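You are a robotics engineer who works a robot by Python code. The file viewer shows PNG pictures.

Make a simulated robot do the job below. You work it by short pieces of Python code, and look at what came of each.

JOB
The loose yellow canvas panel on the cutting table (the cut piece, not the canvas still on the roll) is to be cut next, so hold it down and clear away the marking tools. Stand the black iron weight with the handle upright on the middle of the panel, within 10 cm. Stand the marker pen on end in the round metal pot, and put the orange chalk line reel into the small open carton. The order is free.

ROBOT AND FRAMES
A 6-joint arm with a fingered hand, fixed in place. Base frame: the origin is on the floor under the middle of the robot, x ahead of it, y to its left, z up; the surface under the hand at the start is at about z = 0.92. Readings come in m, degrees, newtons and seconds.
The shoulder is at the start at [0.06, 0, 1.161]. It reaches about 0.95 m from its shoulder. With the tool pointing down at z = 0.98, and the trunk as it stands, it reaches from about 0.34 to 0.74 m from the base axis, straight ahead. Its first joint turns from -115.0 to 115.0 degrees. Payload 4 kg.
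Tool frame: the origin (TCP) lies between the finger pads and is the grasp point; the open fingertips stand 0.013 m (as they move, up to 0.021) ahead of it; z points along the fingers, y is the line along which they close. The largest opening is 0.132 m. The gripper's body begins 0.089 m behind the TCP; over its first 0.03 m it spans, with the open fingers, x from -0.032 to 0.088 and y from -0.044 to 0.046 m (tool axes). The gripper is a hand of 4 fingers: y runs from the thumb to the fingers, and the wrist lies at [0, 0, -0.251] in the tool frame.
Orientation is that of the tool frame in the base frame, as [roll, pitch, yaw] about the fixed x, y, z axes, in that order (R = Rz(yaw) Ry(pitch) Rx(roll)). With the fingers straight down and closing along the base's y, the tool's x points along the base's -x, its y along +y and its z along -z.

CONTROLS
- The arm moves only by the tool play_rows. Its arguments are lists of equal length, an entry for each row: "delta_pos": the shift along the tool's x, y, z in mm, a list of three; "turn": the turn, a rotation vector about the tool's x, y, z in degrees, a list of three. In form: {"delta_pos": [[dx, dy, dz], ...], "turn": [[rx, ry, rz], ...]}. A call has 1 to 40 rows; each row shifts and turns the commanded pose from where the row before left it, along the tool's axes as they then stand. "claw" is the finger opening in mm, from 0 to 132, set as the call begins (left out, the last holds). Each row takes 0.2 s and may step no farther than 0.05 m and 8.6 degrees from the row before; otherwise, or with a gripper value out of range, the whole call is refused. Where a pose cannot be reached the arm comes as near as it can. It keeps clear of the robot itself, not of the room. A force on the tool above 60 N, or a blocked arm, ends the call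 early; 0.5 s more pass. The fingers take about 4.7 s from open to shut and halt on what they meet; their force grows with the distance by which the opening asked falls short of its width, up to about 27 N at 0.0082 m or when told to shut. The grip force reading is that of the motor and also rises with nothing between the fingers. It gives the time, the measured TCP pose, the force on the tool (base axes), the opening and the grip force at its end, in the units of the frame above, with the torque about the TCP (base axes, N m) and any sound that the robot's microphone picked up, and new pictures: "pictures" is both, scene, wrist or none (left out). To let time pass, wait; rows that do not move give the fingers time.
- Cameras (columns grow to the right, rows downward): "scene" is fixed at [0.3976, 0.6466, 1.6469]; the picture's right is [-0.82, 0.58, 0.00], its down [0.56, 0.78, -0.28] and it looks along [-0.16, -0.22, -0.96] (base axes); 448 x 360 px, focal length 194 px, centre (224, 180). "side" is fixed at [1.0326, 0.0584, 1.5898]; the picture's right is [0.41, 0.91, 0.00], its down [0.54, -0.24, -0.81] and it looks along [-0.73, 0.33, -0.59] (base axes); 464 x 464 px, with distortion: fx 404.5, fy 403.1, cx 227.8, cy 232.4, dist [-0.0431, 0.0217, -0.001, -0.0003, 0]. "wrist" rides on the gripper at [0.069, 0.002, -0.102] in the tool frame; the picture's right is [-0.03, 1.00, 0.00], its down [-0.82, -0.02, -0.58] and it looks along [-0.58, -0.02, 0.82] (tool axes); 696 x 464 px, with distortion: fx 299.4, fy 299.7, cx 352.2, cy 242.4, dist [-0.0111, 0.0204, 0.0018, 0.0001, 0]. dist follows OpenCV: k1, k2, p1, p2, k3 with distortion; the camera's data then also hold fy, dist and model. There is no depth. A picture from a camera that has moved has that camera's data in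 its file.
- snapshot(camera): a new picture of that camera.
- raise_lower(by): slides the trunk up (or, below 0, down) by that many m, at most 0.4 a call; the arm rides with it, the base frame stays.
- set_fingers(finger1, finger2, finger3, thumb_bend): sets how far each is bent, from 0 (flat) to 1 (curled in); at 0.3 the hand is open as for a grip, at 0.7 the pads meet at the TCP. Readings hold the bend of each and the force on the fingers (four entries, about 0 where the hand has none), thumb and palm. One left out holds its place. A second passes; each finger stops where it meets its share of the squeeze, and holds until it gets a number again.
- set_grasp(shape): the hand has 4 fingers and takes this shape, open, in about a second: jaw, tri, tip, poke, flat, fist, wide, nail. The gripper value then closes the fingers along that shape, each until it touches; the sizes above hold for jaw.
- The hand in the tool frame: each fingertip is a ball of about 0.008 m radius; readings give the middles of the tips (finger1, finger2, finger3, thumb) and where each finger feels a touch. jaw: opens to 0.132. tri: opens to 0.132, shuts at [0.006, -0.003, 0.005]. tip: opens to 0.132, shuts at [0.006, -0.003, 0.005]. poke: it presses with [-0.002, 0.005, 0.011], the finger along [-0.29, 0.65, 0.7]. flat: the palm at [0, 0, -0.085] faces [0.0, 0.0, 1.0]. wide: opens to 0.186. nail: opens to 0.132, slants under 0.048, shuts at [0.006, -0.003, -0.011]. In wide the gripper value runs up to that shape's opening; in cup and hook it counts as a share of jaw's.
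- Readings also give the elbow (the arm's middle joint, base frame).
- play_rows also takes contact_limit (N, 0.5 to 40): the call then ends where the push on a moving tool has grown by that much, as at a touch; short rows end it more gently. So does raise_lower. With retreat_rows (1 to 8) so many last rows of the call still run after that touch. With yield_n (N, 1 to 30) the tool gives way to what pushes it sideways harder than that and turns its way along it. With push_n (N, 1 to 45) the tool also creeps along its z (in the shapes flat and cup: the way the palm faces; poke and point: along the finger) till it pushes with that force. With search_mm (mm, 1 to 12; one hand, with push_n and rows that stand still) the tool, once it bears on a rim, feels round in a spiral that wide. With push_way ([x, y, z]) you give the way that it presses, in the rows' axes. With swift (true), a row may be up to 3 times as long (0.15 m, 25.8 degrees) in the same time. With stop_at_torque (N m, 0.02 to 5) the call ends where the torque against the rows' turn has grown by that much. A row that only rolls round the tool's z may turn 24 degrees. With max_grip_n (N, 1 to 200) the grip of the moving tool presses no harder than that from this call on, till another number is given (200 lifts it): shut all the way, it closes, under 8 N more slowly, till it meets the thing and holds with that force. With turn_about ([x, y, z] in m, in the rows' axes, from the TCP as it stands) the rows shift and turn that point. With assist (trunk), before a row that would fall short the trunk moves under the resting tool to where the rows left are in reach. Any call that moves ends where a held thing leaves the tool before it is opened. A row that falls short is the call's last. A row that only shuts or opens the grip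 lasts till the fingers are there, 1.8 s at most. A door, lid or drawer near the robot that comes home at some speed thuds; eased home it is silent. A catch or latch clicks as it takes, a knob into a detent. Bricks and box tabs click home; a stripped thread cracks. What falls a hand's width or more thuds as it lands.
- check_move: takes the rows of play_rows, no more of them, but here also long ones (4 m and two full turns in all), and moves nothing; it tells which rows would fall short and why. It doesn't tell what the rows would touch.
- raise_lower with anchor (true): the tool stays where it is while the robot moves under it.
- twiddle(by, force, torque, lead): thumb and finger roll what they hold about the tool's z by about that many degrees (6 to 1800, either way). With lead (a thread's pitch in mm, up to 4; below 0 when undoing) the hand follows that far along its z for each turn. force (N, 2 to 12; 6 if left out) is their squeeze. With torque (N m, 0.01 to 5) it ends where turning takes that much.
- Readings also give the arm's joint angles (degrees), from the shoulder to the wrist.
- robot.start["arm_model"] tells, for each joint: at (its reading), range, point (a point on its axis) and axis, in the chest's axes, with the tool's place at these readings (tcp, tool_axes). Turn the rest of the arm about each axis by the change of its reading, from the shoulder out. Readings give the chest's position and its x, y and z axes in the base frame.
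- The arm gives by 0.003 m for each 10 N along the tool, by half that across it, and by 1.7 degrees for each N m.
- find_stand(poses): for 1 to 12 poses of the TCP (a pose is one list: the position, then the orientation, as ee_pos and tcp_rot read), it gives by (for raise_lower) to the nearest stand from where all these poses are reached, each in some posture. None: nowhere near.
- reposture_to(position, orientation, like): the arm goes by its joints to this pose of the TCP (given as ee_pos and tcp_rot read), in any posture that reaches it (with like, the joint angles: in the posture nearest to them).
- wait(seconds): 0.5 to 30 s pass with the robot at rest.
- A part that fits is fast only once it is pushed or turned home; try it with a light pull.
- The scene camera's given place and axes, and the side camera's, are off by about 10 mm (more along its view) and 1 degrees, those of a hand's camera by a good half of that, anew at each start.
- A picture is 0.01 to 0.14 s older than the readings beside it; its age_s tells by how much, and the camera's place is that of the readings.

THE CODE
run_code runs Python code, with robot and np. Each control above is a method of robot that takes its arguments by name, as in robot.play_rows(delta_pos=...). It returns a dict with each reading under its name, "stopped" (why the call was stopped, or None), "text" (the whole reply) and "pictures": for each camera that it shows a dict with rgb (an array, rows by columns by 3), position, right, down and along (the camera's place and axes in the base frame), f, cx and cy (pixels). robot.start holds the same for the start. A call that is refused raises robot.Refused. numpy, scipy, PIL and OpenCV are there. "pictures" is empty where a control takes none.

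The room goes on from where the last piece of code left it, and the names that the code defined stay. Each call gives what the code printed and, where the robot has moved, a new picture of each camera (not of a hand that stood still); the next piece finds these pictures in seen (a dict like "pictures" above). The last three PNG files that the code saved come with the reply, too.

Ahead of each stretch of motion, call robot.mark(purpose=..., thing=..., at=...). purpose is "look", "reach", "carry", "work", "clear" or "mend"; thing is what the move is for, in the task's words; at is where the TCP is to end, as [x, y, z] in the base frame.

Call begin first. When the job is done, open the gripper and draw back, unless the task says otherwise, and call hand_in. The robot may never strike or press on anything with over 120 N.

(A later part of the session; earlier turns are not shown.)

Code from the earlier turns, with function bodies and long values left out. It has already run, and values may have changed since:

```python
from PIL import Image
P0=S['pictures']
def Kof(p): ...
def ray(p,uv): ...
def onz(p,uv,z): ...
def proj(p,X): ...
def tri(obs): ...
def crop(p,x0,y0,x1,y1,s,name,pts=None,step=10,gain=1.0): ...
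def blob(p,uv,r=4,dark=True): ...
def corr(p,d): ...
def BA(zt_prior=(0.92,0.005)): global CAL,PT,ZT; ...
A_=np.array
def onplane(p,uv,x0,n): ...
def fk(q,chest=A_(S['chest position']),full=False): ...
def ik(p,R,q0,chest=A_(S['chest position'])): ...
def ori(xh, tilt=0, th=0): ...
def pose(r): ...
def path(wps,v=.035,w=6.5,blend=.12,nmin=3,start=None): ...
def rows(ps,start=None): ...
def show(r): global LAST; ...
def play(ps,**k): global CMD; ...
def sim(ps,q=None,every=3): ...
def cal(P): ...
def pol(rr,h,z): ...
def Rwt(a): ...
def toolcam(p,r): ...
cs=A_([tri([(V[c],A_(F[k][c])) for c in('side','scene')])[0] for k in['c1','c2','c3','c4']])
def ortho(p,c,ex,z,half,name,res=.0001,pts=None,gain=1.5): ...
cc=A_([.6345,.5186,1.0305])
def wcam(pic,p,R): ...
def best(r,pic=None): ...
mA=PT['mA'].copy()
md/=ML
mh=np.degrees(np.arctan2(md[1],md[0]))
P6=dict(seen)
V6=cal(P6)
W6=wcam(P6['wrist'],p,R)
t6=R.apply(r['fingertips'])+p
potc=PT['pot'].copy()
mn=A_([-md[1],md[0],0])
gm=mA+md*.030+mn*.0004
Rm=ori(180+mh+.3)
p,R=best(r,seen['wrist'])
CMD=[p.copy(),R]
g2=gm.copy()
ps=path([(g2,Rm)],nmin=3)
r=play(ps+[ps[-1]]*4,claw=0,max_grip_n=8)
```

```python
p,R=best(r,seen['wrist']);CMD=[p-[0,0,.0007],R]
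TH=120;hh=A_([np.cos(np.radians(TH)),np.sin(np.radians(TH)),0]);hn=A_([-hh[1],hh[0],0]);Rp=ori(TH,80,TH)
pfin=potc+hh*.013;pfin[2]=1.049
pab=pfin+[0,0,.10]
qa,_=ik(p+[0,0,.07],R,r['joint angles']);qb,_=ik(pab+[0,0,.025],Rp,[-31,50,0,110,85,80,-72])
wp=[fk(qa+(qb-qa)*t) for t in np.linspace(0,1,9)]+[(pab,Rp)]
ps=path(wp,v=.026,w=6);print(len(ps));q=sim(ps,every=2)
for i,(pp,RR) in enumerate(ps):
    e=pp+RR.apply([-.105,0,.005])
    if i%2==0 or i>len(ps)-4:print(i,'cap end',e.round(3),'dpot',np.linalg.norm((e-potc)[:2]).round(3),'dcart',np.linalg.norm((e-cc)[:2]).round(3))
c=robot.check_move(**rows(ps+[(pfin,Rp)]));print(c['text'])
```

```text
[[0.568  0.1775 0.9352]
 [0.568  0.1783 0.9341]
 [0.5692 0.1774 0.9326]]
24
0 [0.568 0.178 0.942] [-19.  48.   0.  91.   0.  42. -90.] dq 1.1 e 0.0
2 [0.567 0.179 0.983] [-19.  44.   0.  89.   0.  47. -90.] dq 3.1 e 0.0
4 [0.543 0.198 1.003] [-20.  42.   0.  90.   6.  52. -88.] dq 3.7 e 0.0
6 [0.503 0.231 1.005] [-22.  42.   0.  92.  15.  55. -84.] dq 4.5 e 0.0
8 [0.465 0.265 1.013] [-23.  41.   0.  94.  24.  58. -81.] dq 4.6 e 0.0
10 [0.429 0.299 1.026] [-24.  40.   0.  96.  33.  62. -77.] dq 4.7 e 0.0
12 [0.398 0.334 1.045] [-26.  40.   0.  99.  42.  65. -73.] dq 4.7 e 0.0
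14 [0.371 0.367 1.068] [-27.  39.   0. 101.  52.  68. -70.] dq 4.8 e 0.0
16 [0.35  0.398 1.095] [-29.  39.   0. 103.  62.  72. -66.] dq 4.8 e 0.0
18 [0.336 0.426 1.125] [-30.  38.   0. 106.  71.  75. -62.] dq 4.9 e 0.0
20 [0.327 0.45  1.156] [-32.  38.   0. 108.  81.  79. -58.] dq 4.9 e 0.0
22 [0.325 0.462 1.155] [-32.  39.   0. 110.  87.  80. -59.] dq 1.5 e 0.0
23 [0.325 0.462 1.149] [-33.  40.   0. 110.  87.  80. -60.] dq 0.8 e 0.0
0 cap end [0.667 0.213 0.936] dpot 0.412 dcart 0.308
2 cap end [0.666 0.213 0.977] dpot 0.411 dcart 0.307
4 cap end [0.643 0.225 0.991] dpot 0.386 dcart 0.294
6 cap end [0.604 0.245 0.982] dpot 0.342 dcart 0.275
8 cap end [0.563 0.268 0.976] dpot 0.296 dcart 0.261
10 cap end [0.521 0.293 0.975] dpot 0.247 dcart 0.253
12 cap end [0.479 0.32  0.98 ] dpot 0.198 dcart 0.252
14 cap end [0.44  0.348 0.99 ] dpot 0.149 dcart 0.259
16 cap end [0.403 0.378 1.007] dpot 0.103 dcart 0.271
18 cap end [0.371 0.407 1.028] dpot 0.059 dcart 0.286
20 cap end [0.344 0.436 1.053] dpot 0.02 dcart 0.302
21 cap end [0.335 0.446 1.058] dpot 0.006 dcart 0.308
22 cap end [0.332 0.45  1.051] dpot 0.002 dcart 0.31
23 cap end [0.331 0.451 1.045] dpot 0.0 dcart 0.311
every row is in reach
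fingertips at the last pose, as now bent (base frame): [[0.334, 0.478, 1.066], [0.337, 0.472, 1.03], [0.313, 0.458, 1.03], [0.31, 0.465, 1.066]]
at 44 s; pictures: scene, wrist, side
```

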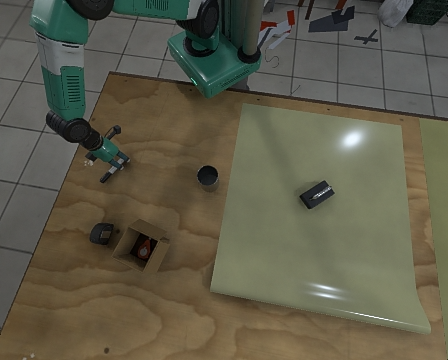

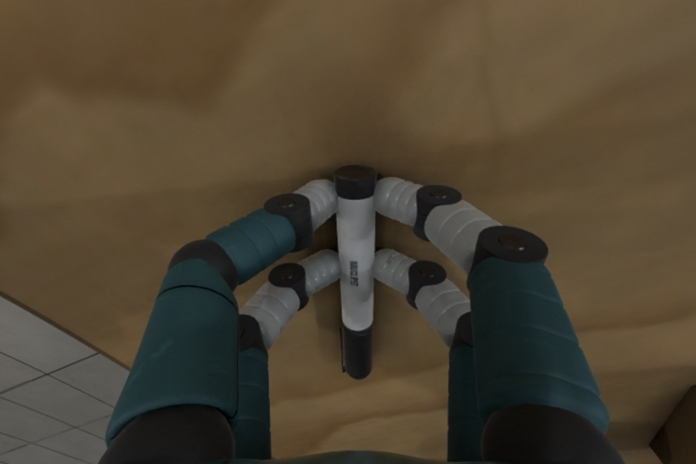

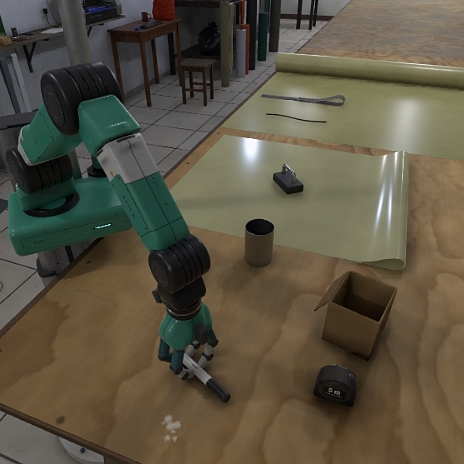

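```python
wp=[]
for t in np.linspace(0,1,9):
    a,b=fk(qa+(qb-qa)*t);wp.append((a+[0,0,.045*np.sin(np.pi*t)-.008*t],b))
wp.append((pab,Rp))
l1=(CMD[0]+[0,0,.005],CMD[1])
ps=[l1]+path(wp,v=.024,w=6,start=l1)
c=robot.check_move(**rows(ps));print(len(ps),c['text'])
if 'every row is in reach' in c['text']:
    robot.mark(purpose='carry',thing='marker pen into the round metal pot',at=pfin.tolist())
    r=play(ps)
```

```text
26 every row is in reach
fingertips at the last pose, as now bent (base frame): [[0.333, 0.478, 1.166], [0.337, 0.472, 1.131], [0.312, 0.458, 1.131], [0.31, 0.465, 1.166]]
clock: 49.6
ee_pos: [0.3261, 0.4639, 1.149]
tcp_rot: [178.3, -79.9, 121.4]
ft_force: [0.5, -0.2, -0.2]
moment: [0.03, -0.01, -0.02]
width: 0.0111
gripper_force: 7.7
shape: jaw
bend: [0.66, 0.66, 0.67, 0.67]
finger forces: [7.9, 6.8, 6.8, 0.0, 8.1, 0.0]
fingertips: [[0.0179, 0.0148, 0.005], [-0.0175, 0.014, 0.0052], [-0.0182, -0.0141, 0.0049], [0.0186, -0.0126, 0.0061]]
touch: [[0.0188, 0.0088, 0.0043], [-0.0178, 0.009, 0.0051], [-0.0174, -0.0075, 0.0048], [0.018, -0.0081, 0.0054]]
joint angles: [-32.6, 40.1, 0.0, 110.1, 87.3, 80.0, -60.0]
elbow: [0.2962, 0.1503, 1.4374]
joints allow a turn about the tool's z of: [230.0, -110.0]
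trunk travel left (down, up): [-0.868, 0.122]
chest position: [-0.0004, 0.0001, 1.161]
chest axes: [[1.0, 0.0, -0.0001], [0.0, 1.0, -0.0001], [0.0001, 0.0001, 1.0]]
meas-cmd mm [1.5 1.6 0. ] deg [ 0.07 -0.31 -0.27]
at 50 s; pictures: scene, wrist, side
```

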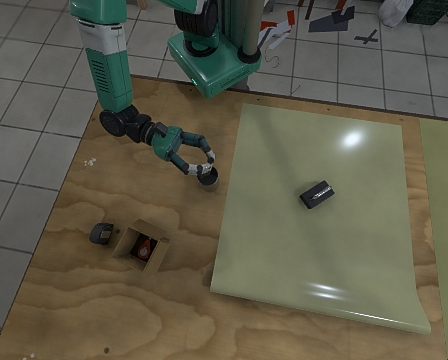

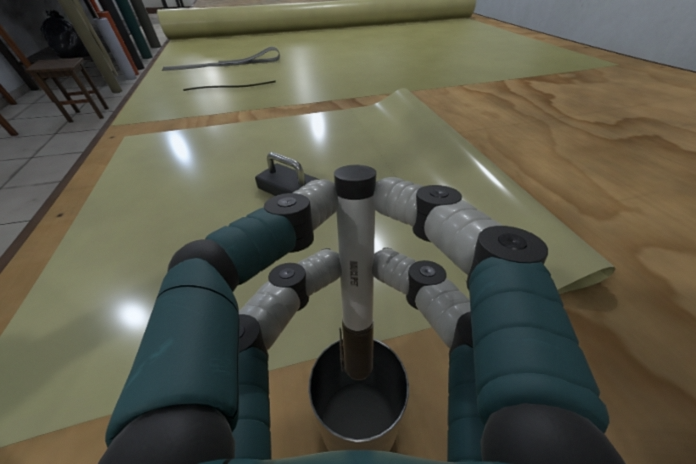

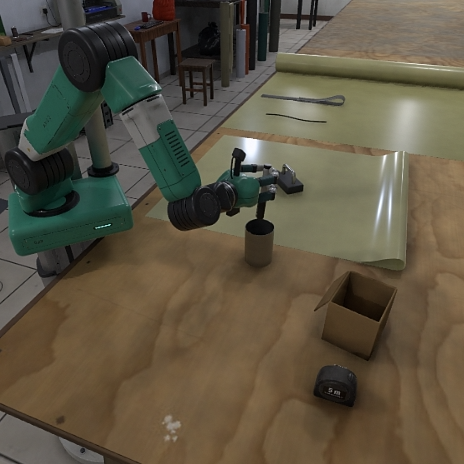

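```python
P7=dict(seen);V7=cal(P7)
p,R=best(r,P7['wrist']);W7=wcam(P7['wrist'],p,R)
me=p+R.apply([-.105,0,.005]);print(me-potc)
ring=A_([potc+.034*A_([np.cos(a),np.sin(a),0]) for a in np.linspace(0,2*np.pi,16,endpoint=False)])
crop(W7,270,290,450,464,5,'a.png',pts=np.r_[ring,[me]],gain=1.8,step=20)
crop(V7['side'],190,140,320,275,8,'b.png',pts=np.r_[ring,[me]],gain=1.8)
```

```text
[[0.3261 0.4639 1.149 ]
 [0.3246 0.4631 1.1497]
 [0.3259 0.4641 1.1486]]
[0.00155319 0.00119519 0.02599953]
at 50 s; pictures: a.png, b.png
```

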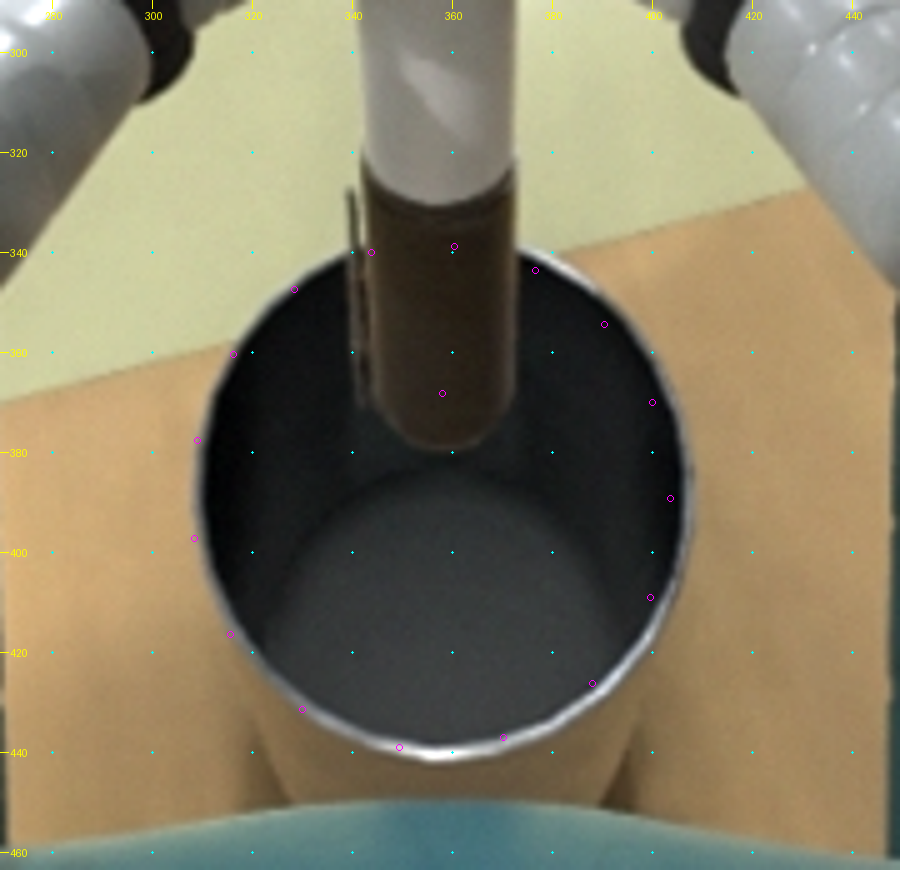

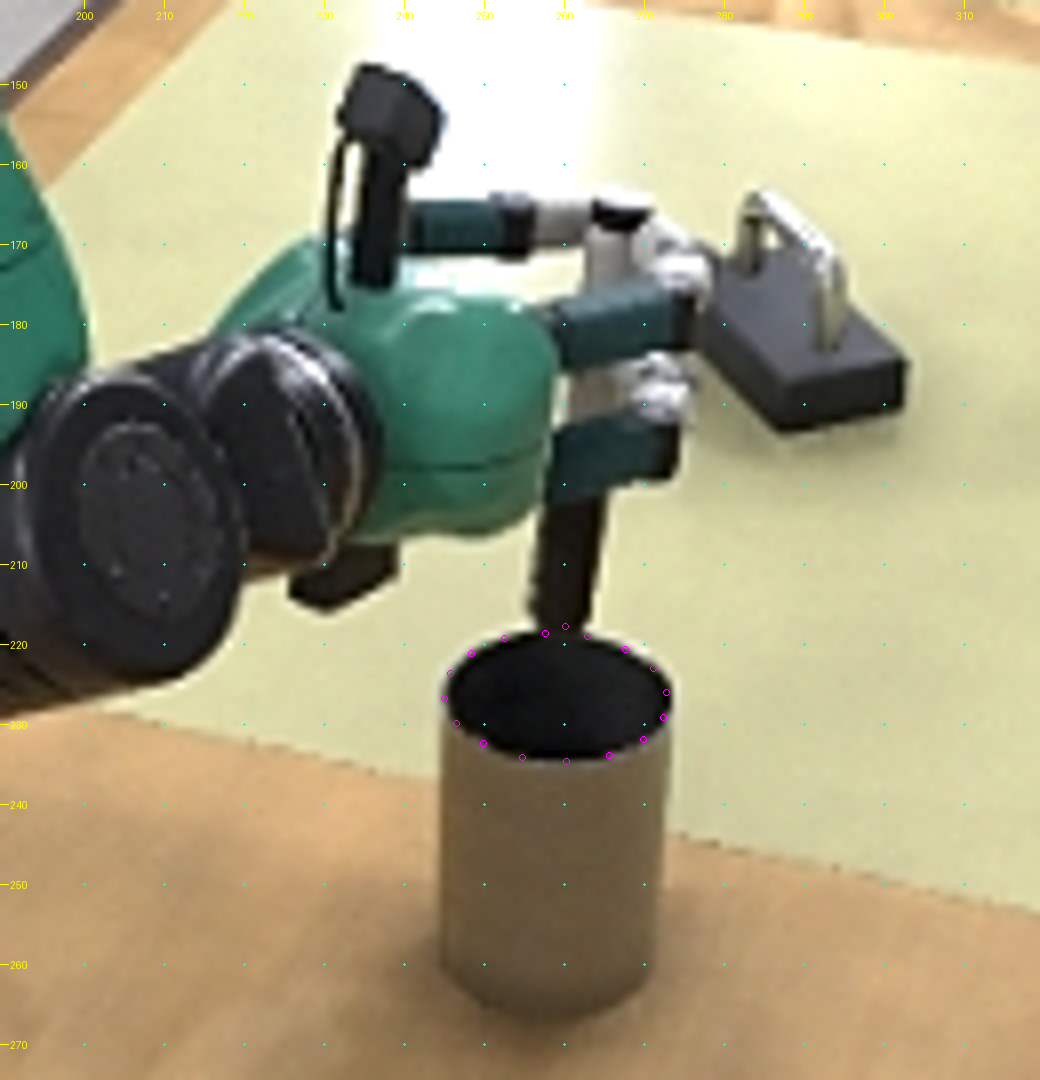

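```python
r=play(path([(pfin,Rp)],v=.012))
```

```text
clock: 52.1
ee_pos: [0.3245, 0.464, 1.0487]
tcp_rot: [179.0, -79.9, 120.7]
ft_force: [0.3, -0.8, 0.0]
moment: [0.0, 0.01, -0.01]
width: 0.0111
gripper_force: 7.9
shape: jaw
bend: [0.66, 0.66, 0.67, 0.67]
finger forces: [7.6, 6.9, 6.9, 0.0, 7.7, 0.0]
fingertips: [[0.0176, 0.0141, 0.0063], [-0.0175, 0.014, 0.0052], [-0.0182, -0.0141, 0.0049], [0.0186, -0.0126, 0.0061]]
touch: [[0.0174, 0.0093, 0.0059], [-0.0174, 0.0091, 0.0051], [-0.018, -0.0078, 0.0045], [0.0172, -0.0082, 0.0039]]
joint angles: [-32.7, 52.8, 0.0, 109.3, 89.6, 79.5, -72.0]
elbow: [0.3385, 0.1827, 1.3676]
joints allow a turn about the tool's z of: [240.0, -100.0]
trunk travel left (down, up): [-0.868, 0.122]
chest position: [-0.0005, 0.0001, 1.161]
chest axes: [[1.0, 0.0, 0.0], [0.0, 1.0, -0.0001], [0.0, 0.0001, 1.0]]
meas-cmd mm [-0.1  1.7 -0.3] deg [ 0.   -0.2  -0.28]
at 52 s; pictures: scene, wrist, side
```

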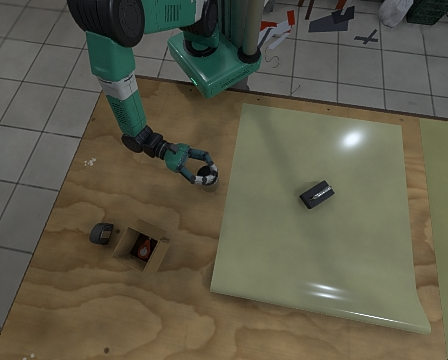

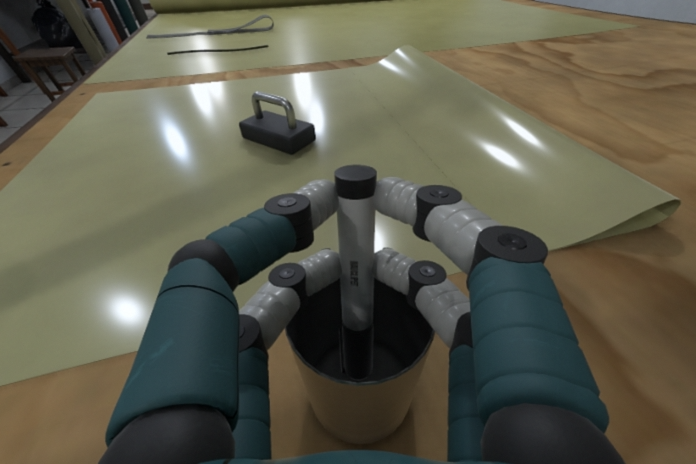

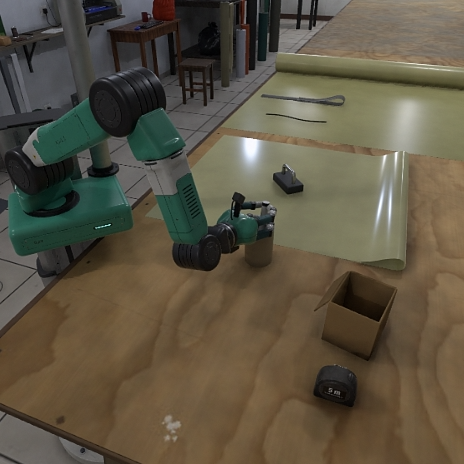

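```python
pend=pfin-hh*.07+[0,0,.12]
robot.mark(purpose='clear',thing='marker pen',at=pend.tolist())
r=play([tuple(CMD)],claw=55)
```

```text
clock: 53.3
ee_pos: [0.3246, 0.4639, 1.049]
tcp_rot: [178.9, -79.9, 120.8]
ft_force: [-0.3, 0.4, 0.3]
mean force: [0.09, -0.23, -0.13]
moment: [-0.02, -0.01, 0.0]
width: 0.0549
gripper_force: 0.1
shape: jaw
bend: [0.53, 0.54, 0.53, 0.53]
finger forces: [0.0, 0.0, 0.0, 0.1, 0.0, 0.1]
fingertips: [[0.0172, 0.0349, 0.0062], [-0.0175, 0.0347, 0.0051], [-0.0176, -0.0346, 0.0054], [0.0181, -0.0358, 0.0052]]
joint angles: [-32.7, 52.7, 0.0, 109.3, 89.6, 79.5, -71.9]
elbow: [0.3385, 0.1827, 1.3676]
joints allow a turn about the tool's z of: [240.0, -100.0]
trunk travel left (down, up): [-0.868, 0.122]
chest position: [-0.0005, -0.0, 1.1611]
chest axes: [[1.0, 0.0, 0.0], [0.0, 1.0, 0.0], [0.0, 0.0, 1.0]]
meas-cmd mm [-0.   1.6  0. ] deg [ 0.01 -0.22 -0.28]
at 53 s; pictures: scene, wrist, side
```

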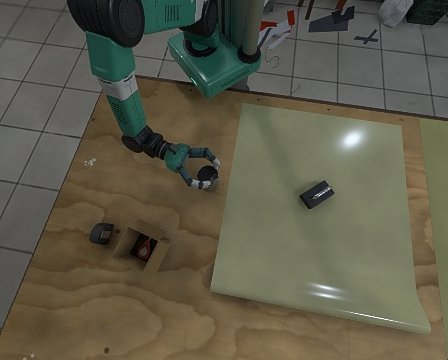

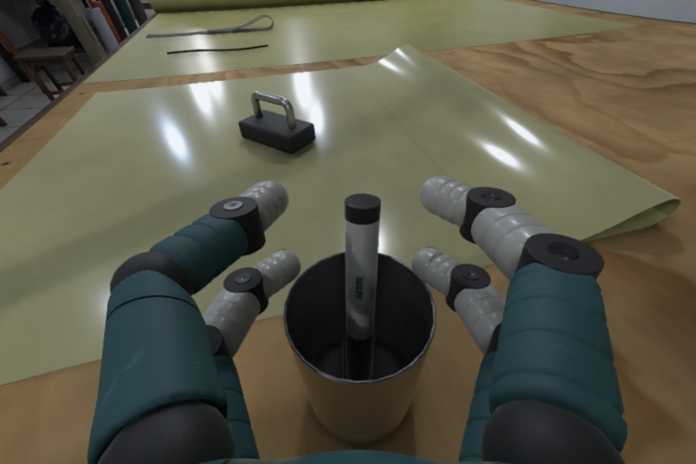

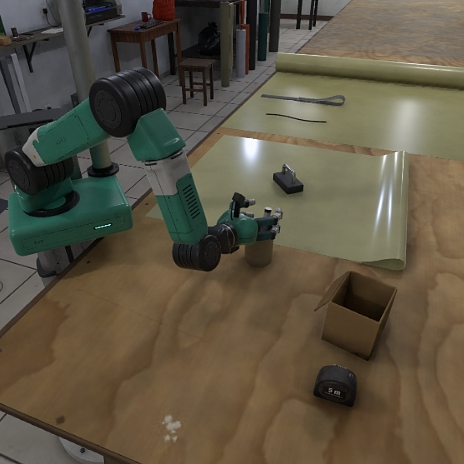

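```python
pend=pfin-hh*.09+[0,0,.14]
ps=path([(pend,ori(TH,72,TH))],v=.025)
c=robot.check_move(**rows(ps));print(c['text'])
if 'every row is in reach' in c['text']:
    robot.mark(purpose='clear',thing='marker pen',at=pend.tolist())
    r=play(ps,claw=100)
```

```text
every row is in reach
fingertips at the last pose, as now bent (base frame): [[0.395, 0.413, 1.205], [0.401, 0.402, 1.171], [0.34, 0.367, 1.171], [0.334, 0.376, 1.205]]
clock: 55.5
ee_pos: [0.3725, 0.3847, 1.19]
tcp_rot: [179.5, -72.3, 120.4]
ft_force: [-0.2, -1.0, 0.3]
moment: [0.02, -0.02, 0.0]
width: 0.0985
gripper_force: 0.0
shape: jaw
bend: [0.4, 0.4, 0.4, 0.41]
finger forces: [0.1, 0.0, 0.1, 0.0, 0.0, 0.1]
fingertips: [[0.0176, 0.0572, 0.0052], [-0.0183, 0.0578, 0.0043], [-0.018, -0.0578, 0.0053], [0.0175, -0.0583, 0.0043]]
joint angles: [-22.4, 32.7, 0.0, 106.5, 72.8, 81.4, -49.3]
elbow: [0.2855, 0.0918, 1.4669]
joints allow a turn about the tool's z of: [220.0, -120.0]
trunk travel left (down, up): [-0.868, 0.122]
chest position: [-0.0005, -0.0, 1.161]
chest axes: [[1.0, 0.0, 0.0], [0.0, 1.0, 0.0], [0.0, 0.0, 1.0]]
meas-cmd mm [2.9 0.3 1. ] deg [ 0.34  0.02 -0.08]
at 56 s; pictures: scene, wrist, side
```

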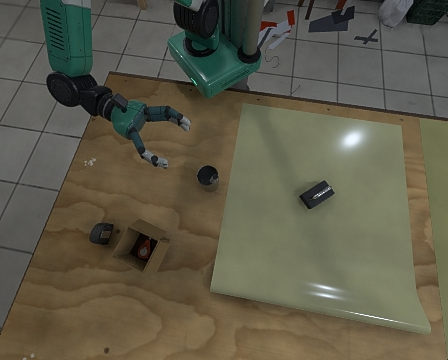

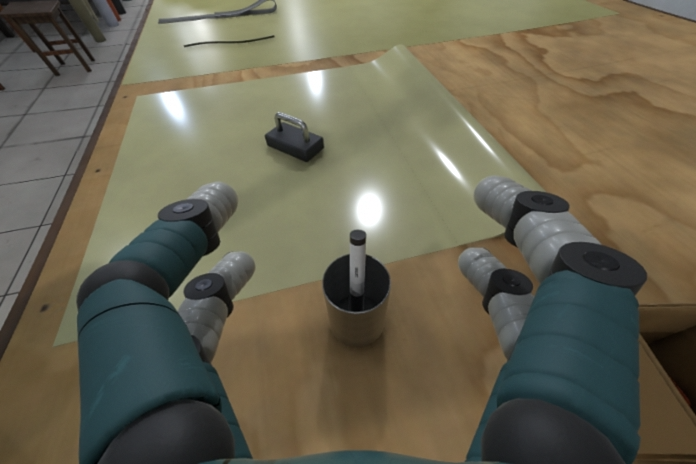

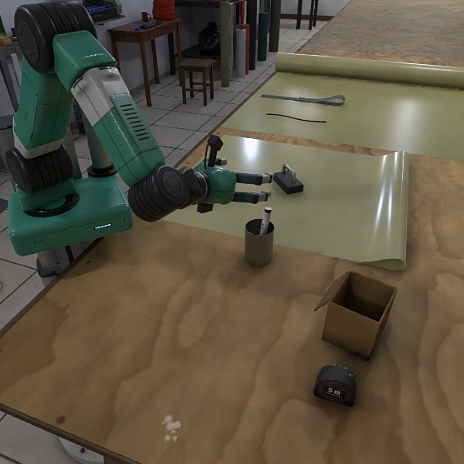

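```python
P8=dict(seen);V8=cal(P8)
g=A_(P8['scene']['rgb']).astype(float)[175:215,295:340]
m=((g[...,1]-g[...,2])<10).astype(np.uint8);yy,xx=np.nonzero(m);uv=(xx.mean()+295,yy.mean()+175)
wpos=onz(V8['scene'],uv,.94)
pc=np.mean([PT['P1'],PT['P2'],[.532,.754,.92],[.055,1.228,.92]],0)
print(uv,wpos.round(3),pc.round(3),np.linalg.norm((wpos-pc)[:2]).round(3))
for c,n in(('scene','a.png'),('side','b.png')):
    im=Image.fromarray(np.hstack([A_(P0[c]['rgb']),A_(P8[c]['rgb'])]).astype(np.uint8));im.resize((im.width*2,im.height*2),Image.LANCZOS).save(n)
```

```text
(np.float64(316.4819734345351), np.float64(194.47248576850095)) [0.04  0.717 0.94 ] [0.037 0.73  0.92 ] 0.014
at 56 s; pictures: a.png, b.png
```

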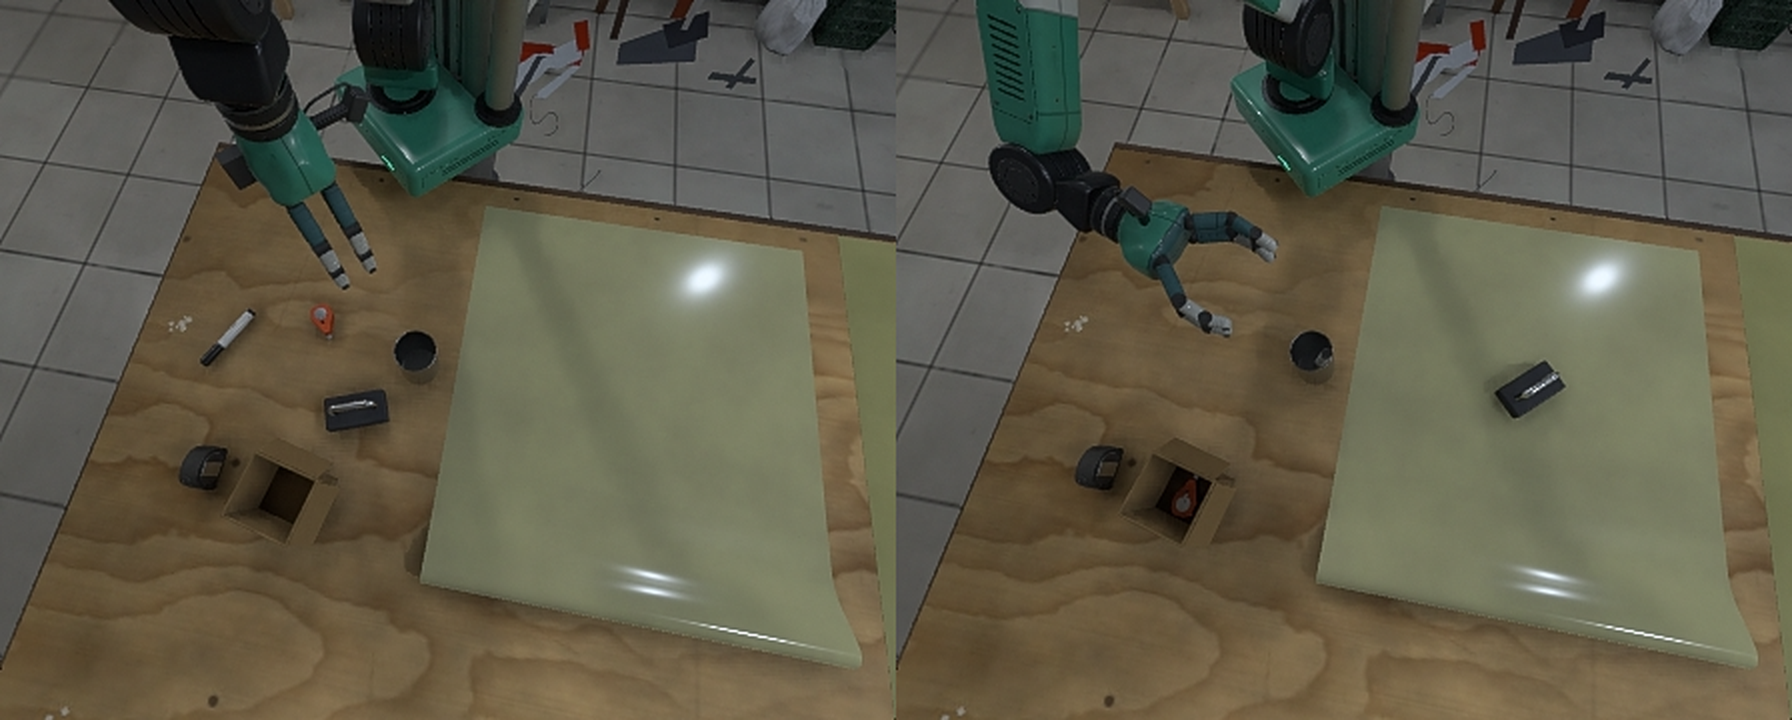

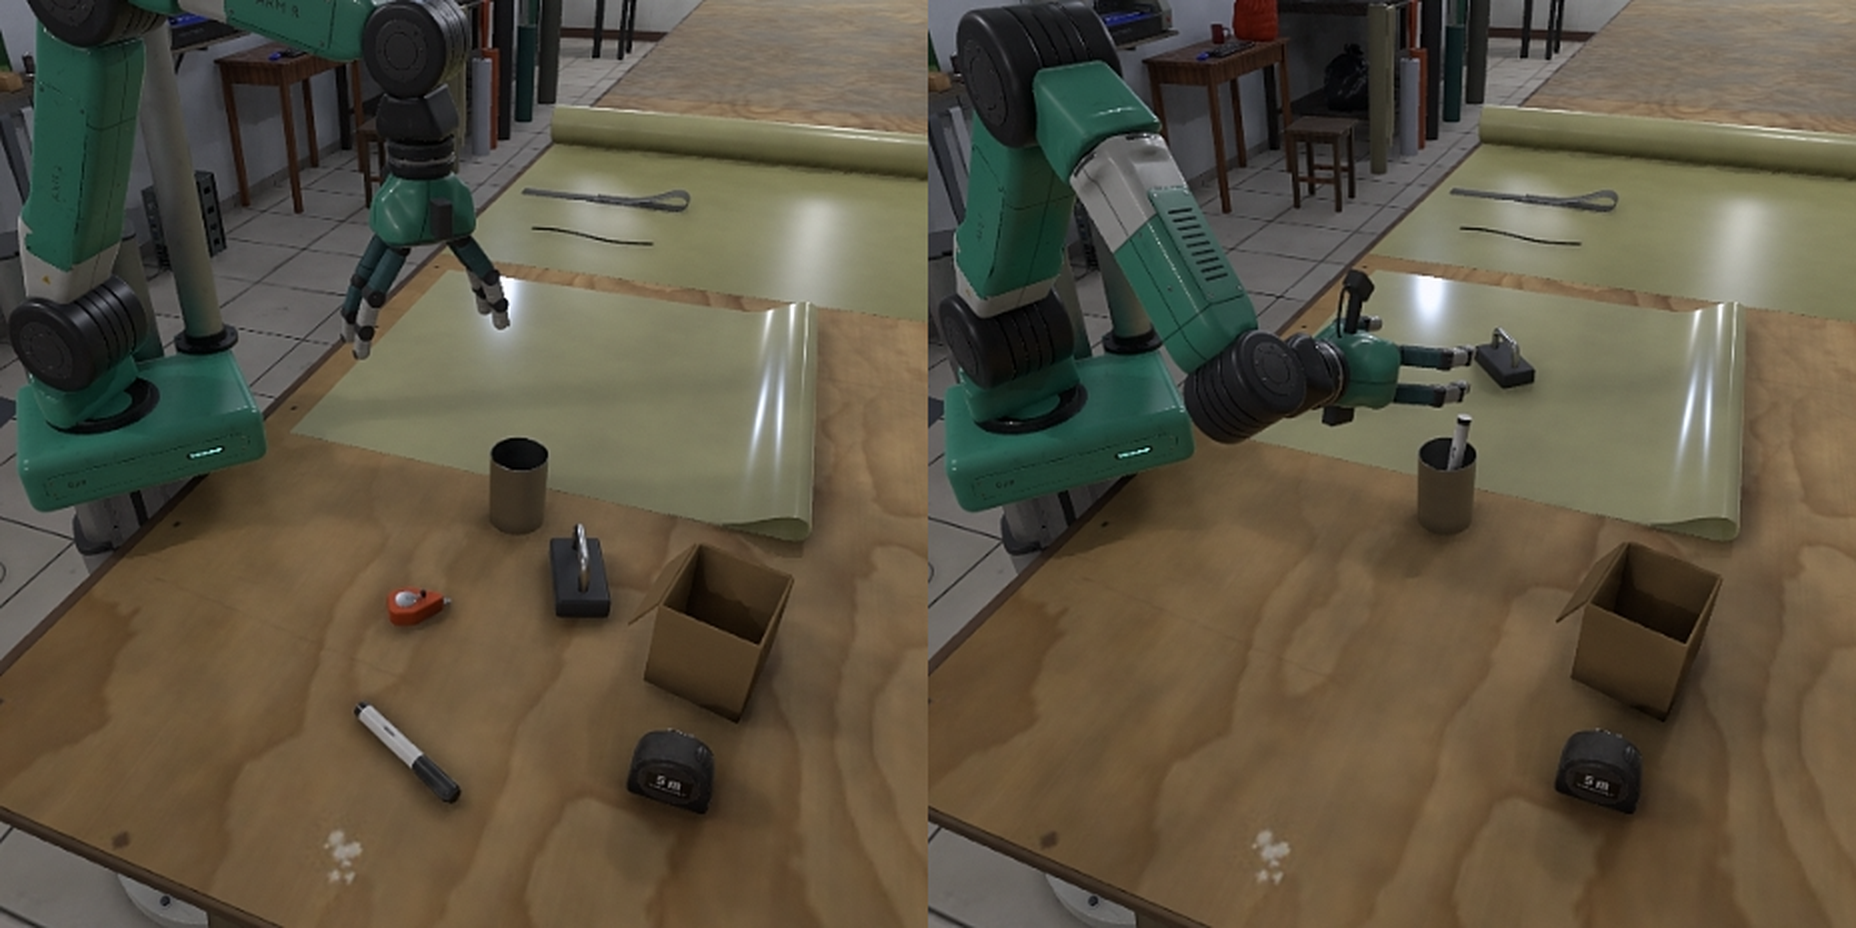

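Request:
hand_in()

```text
Handed in.
```

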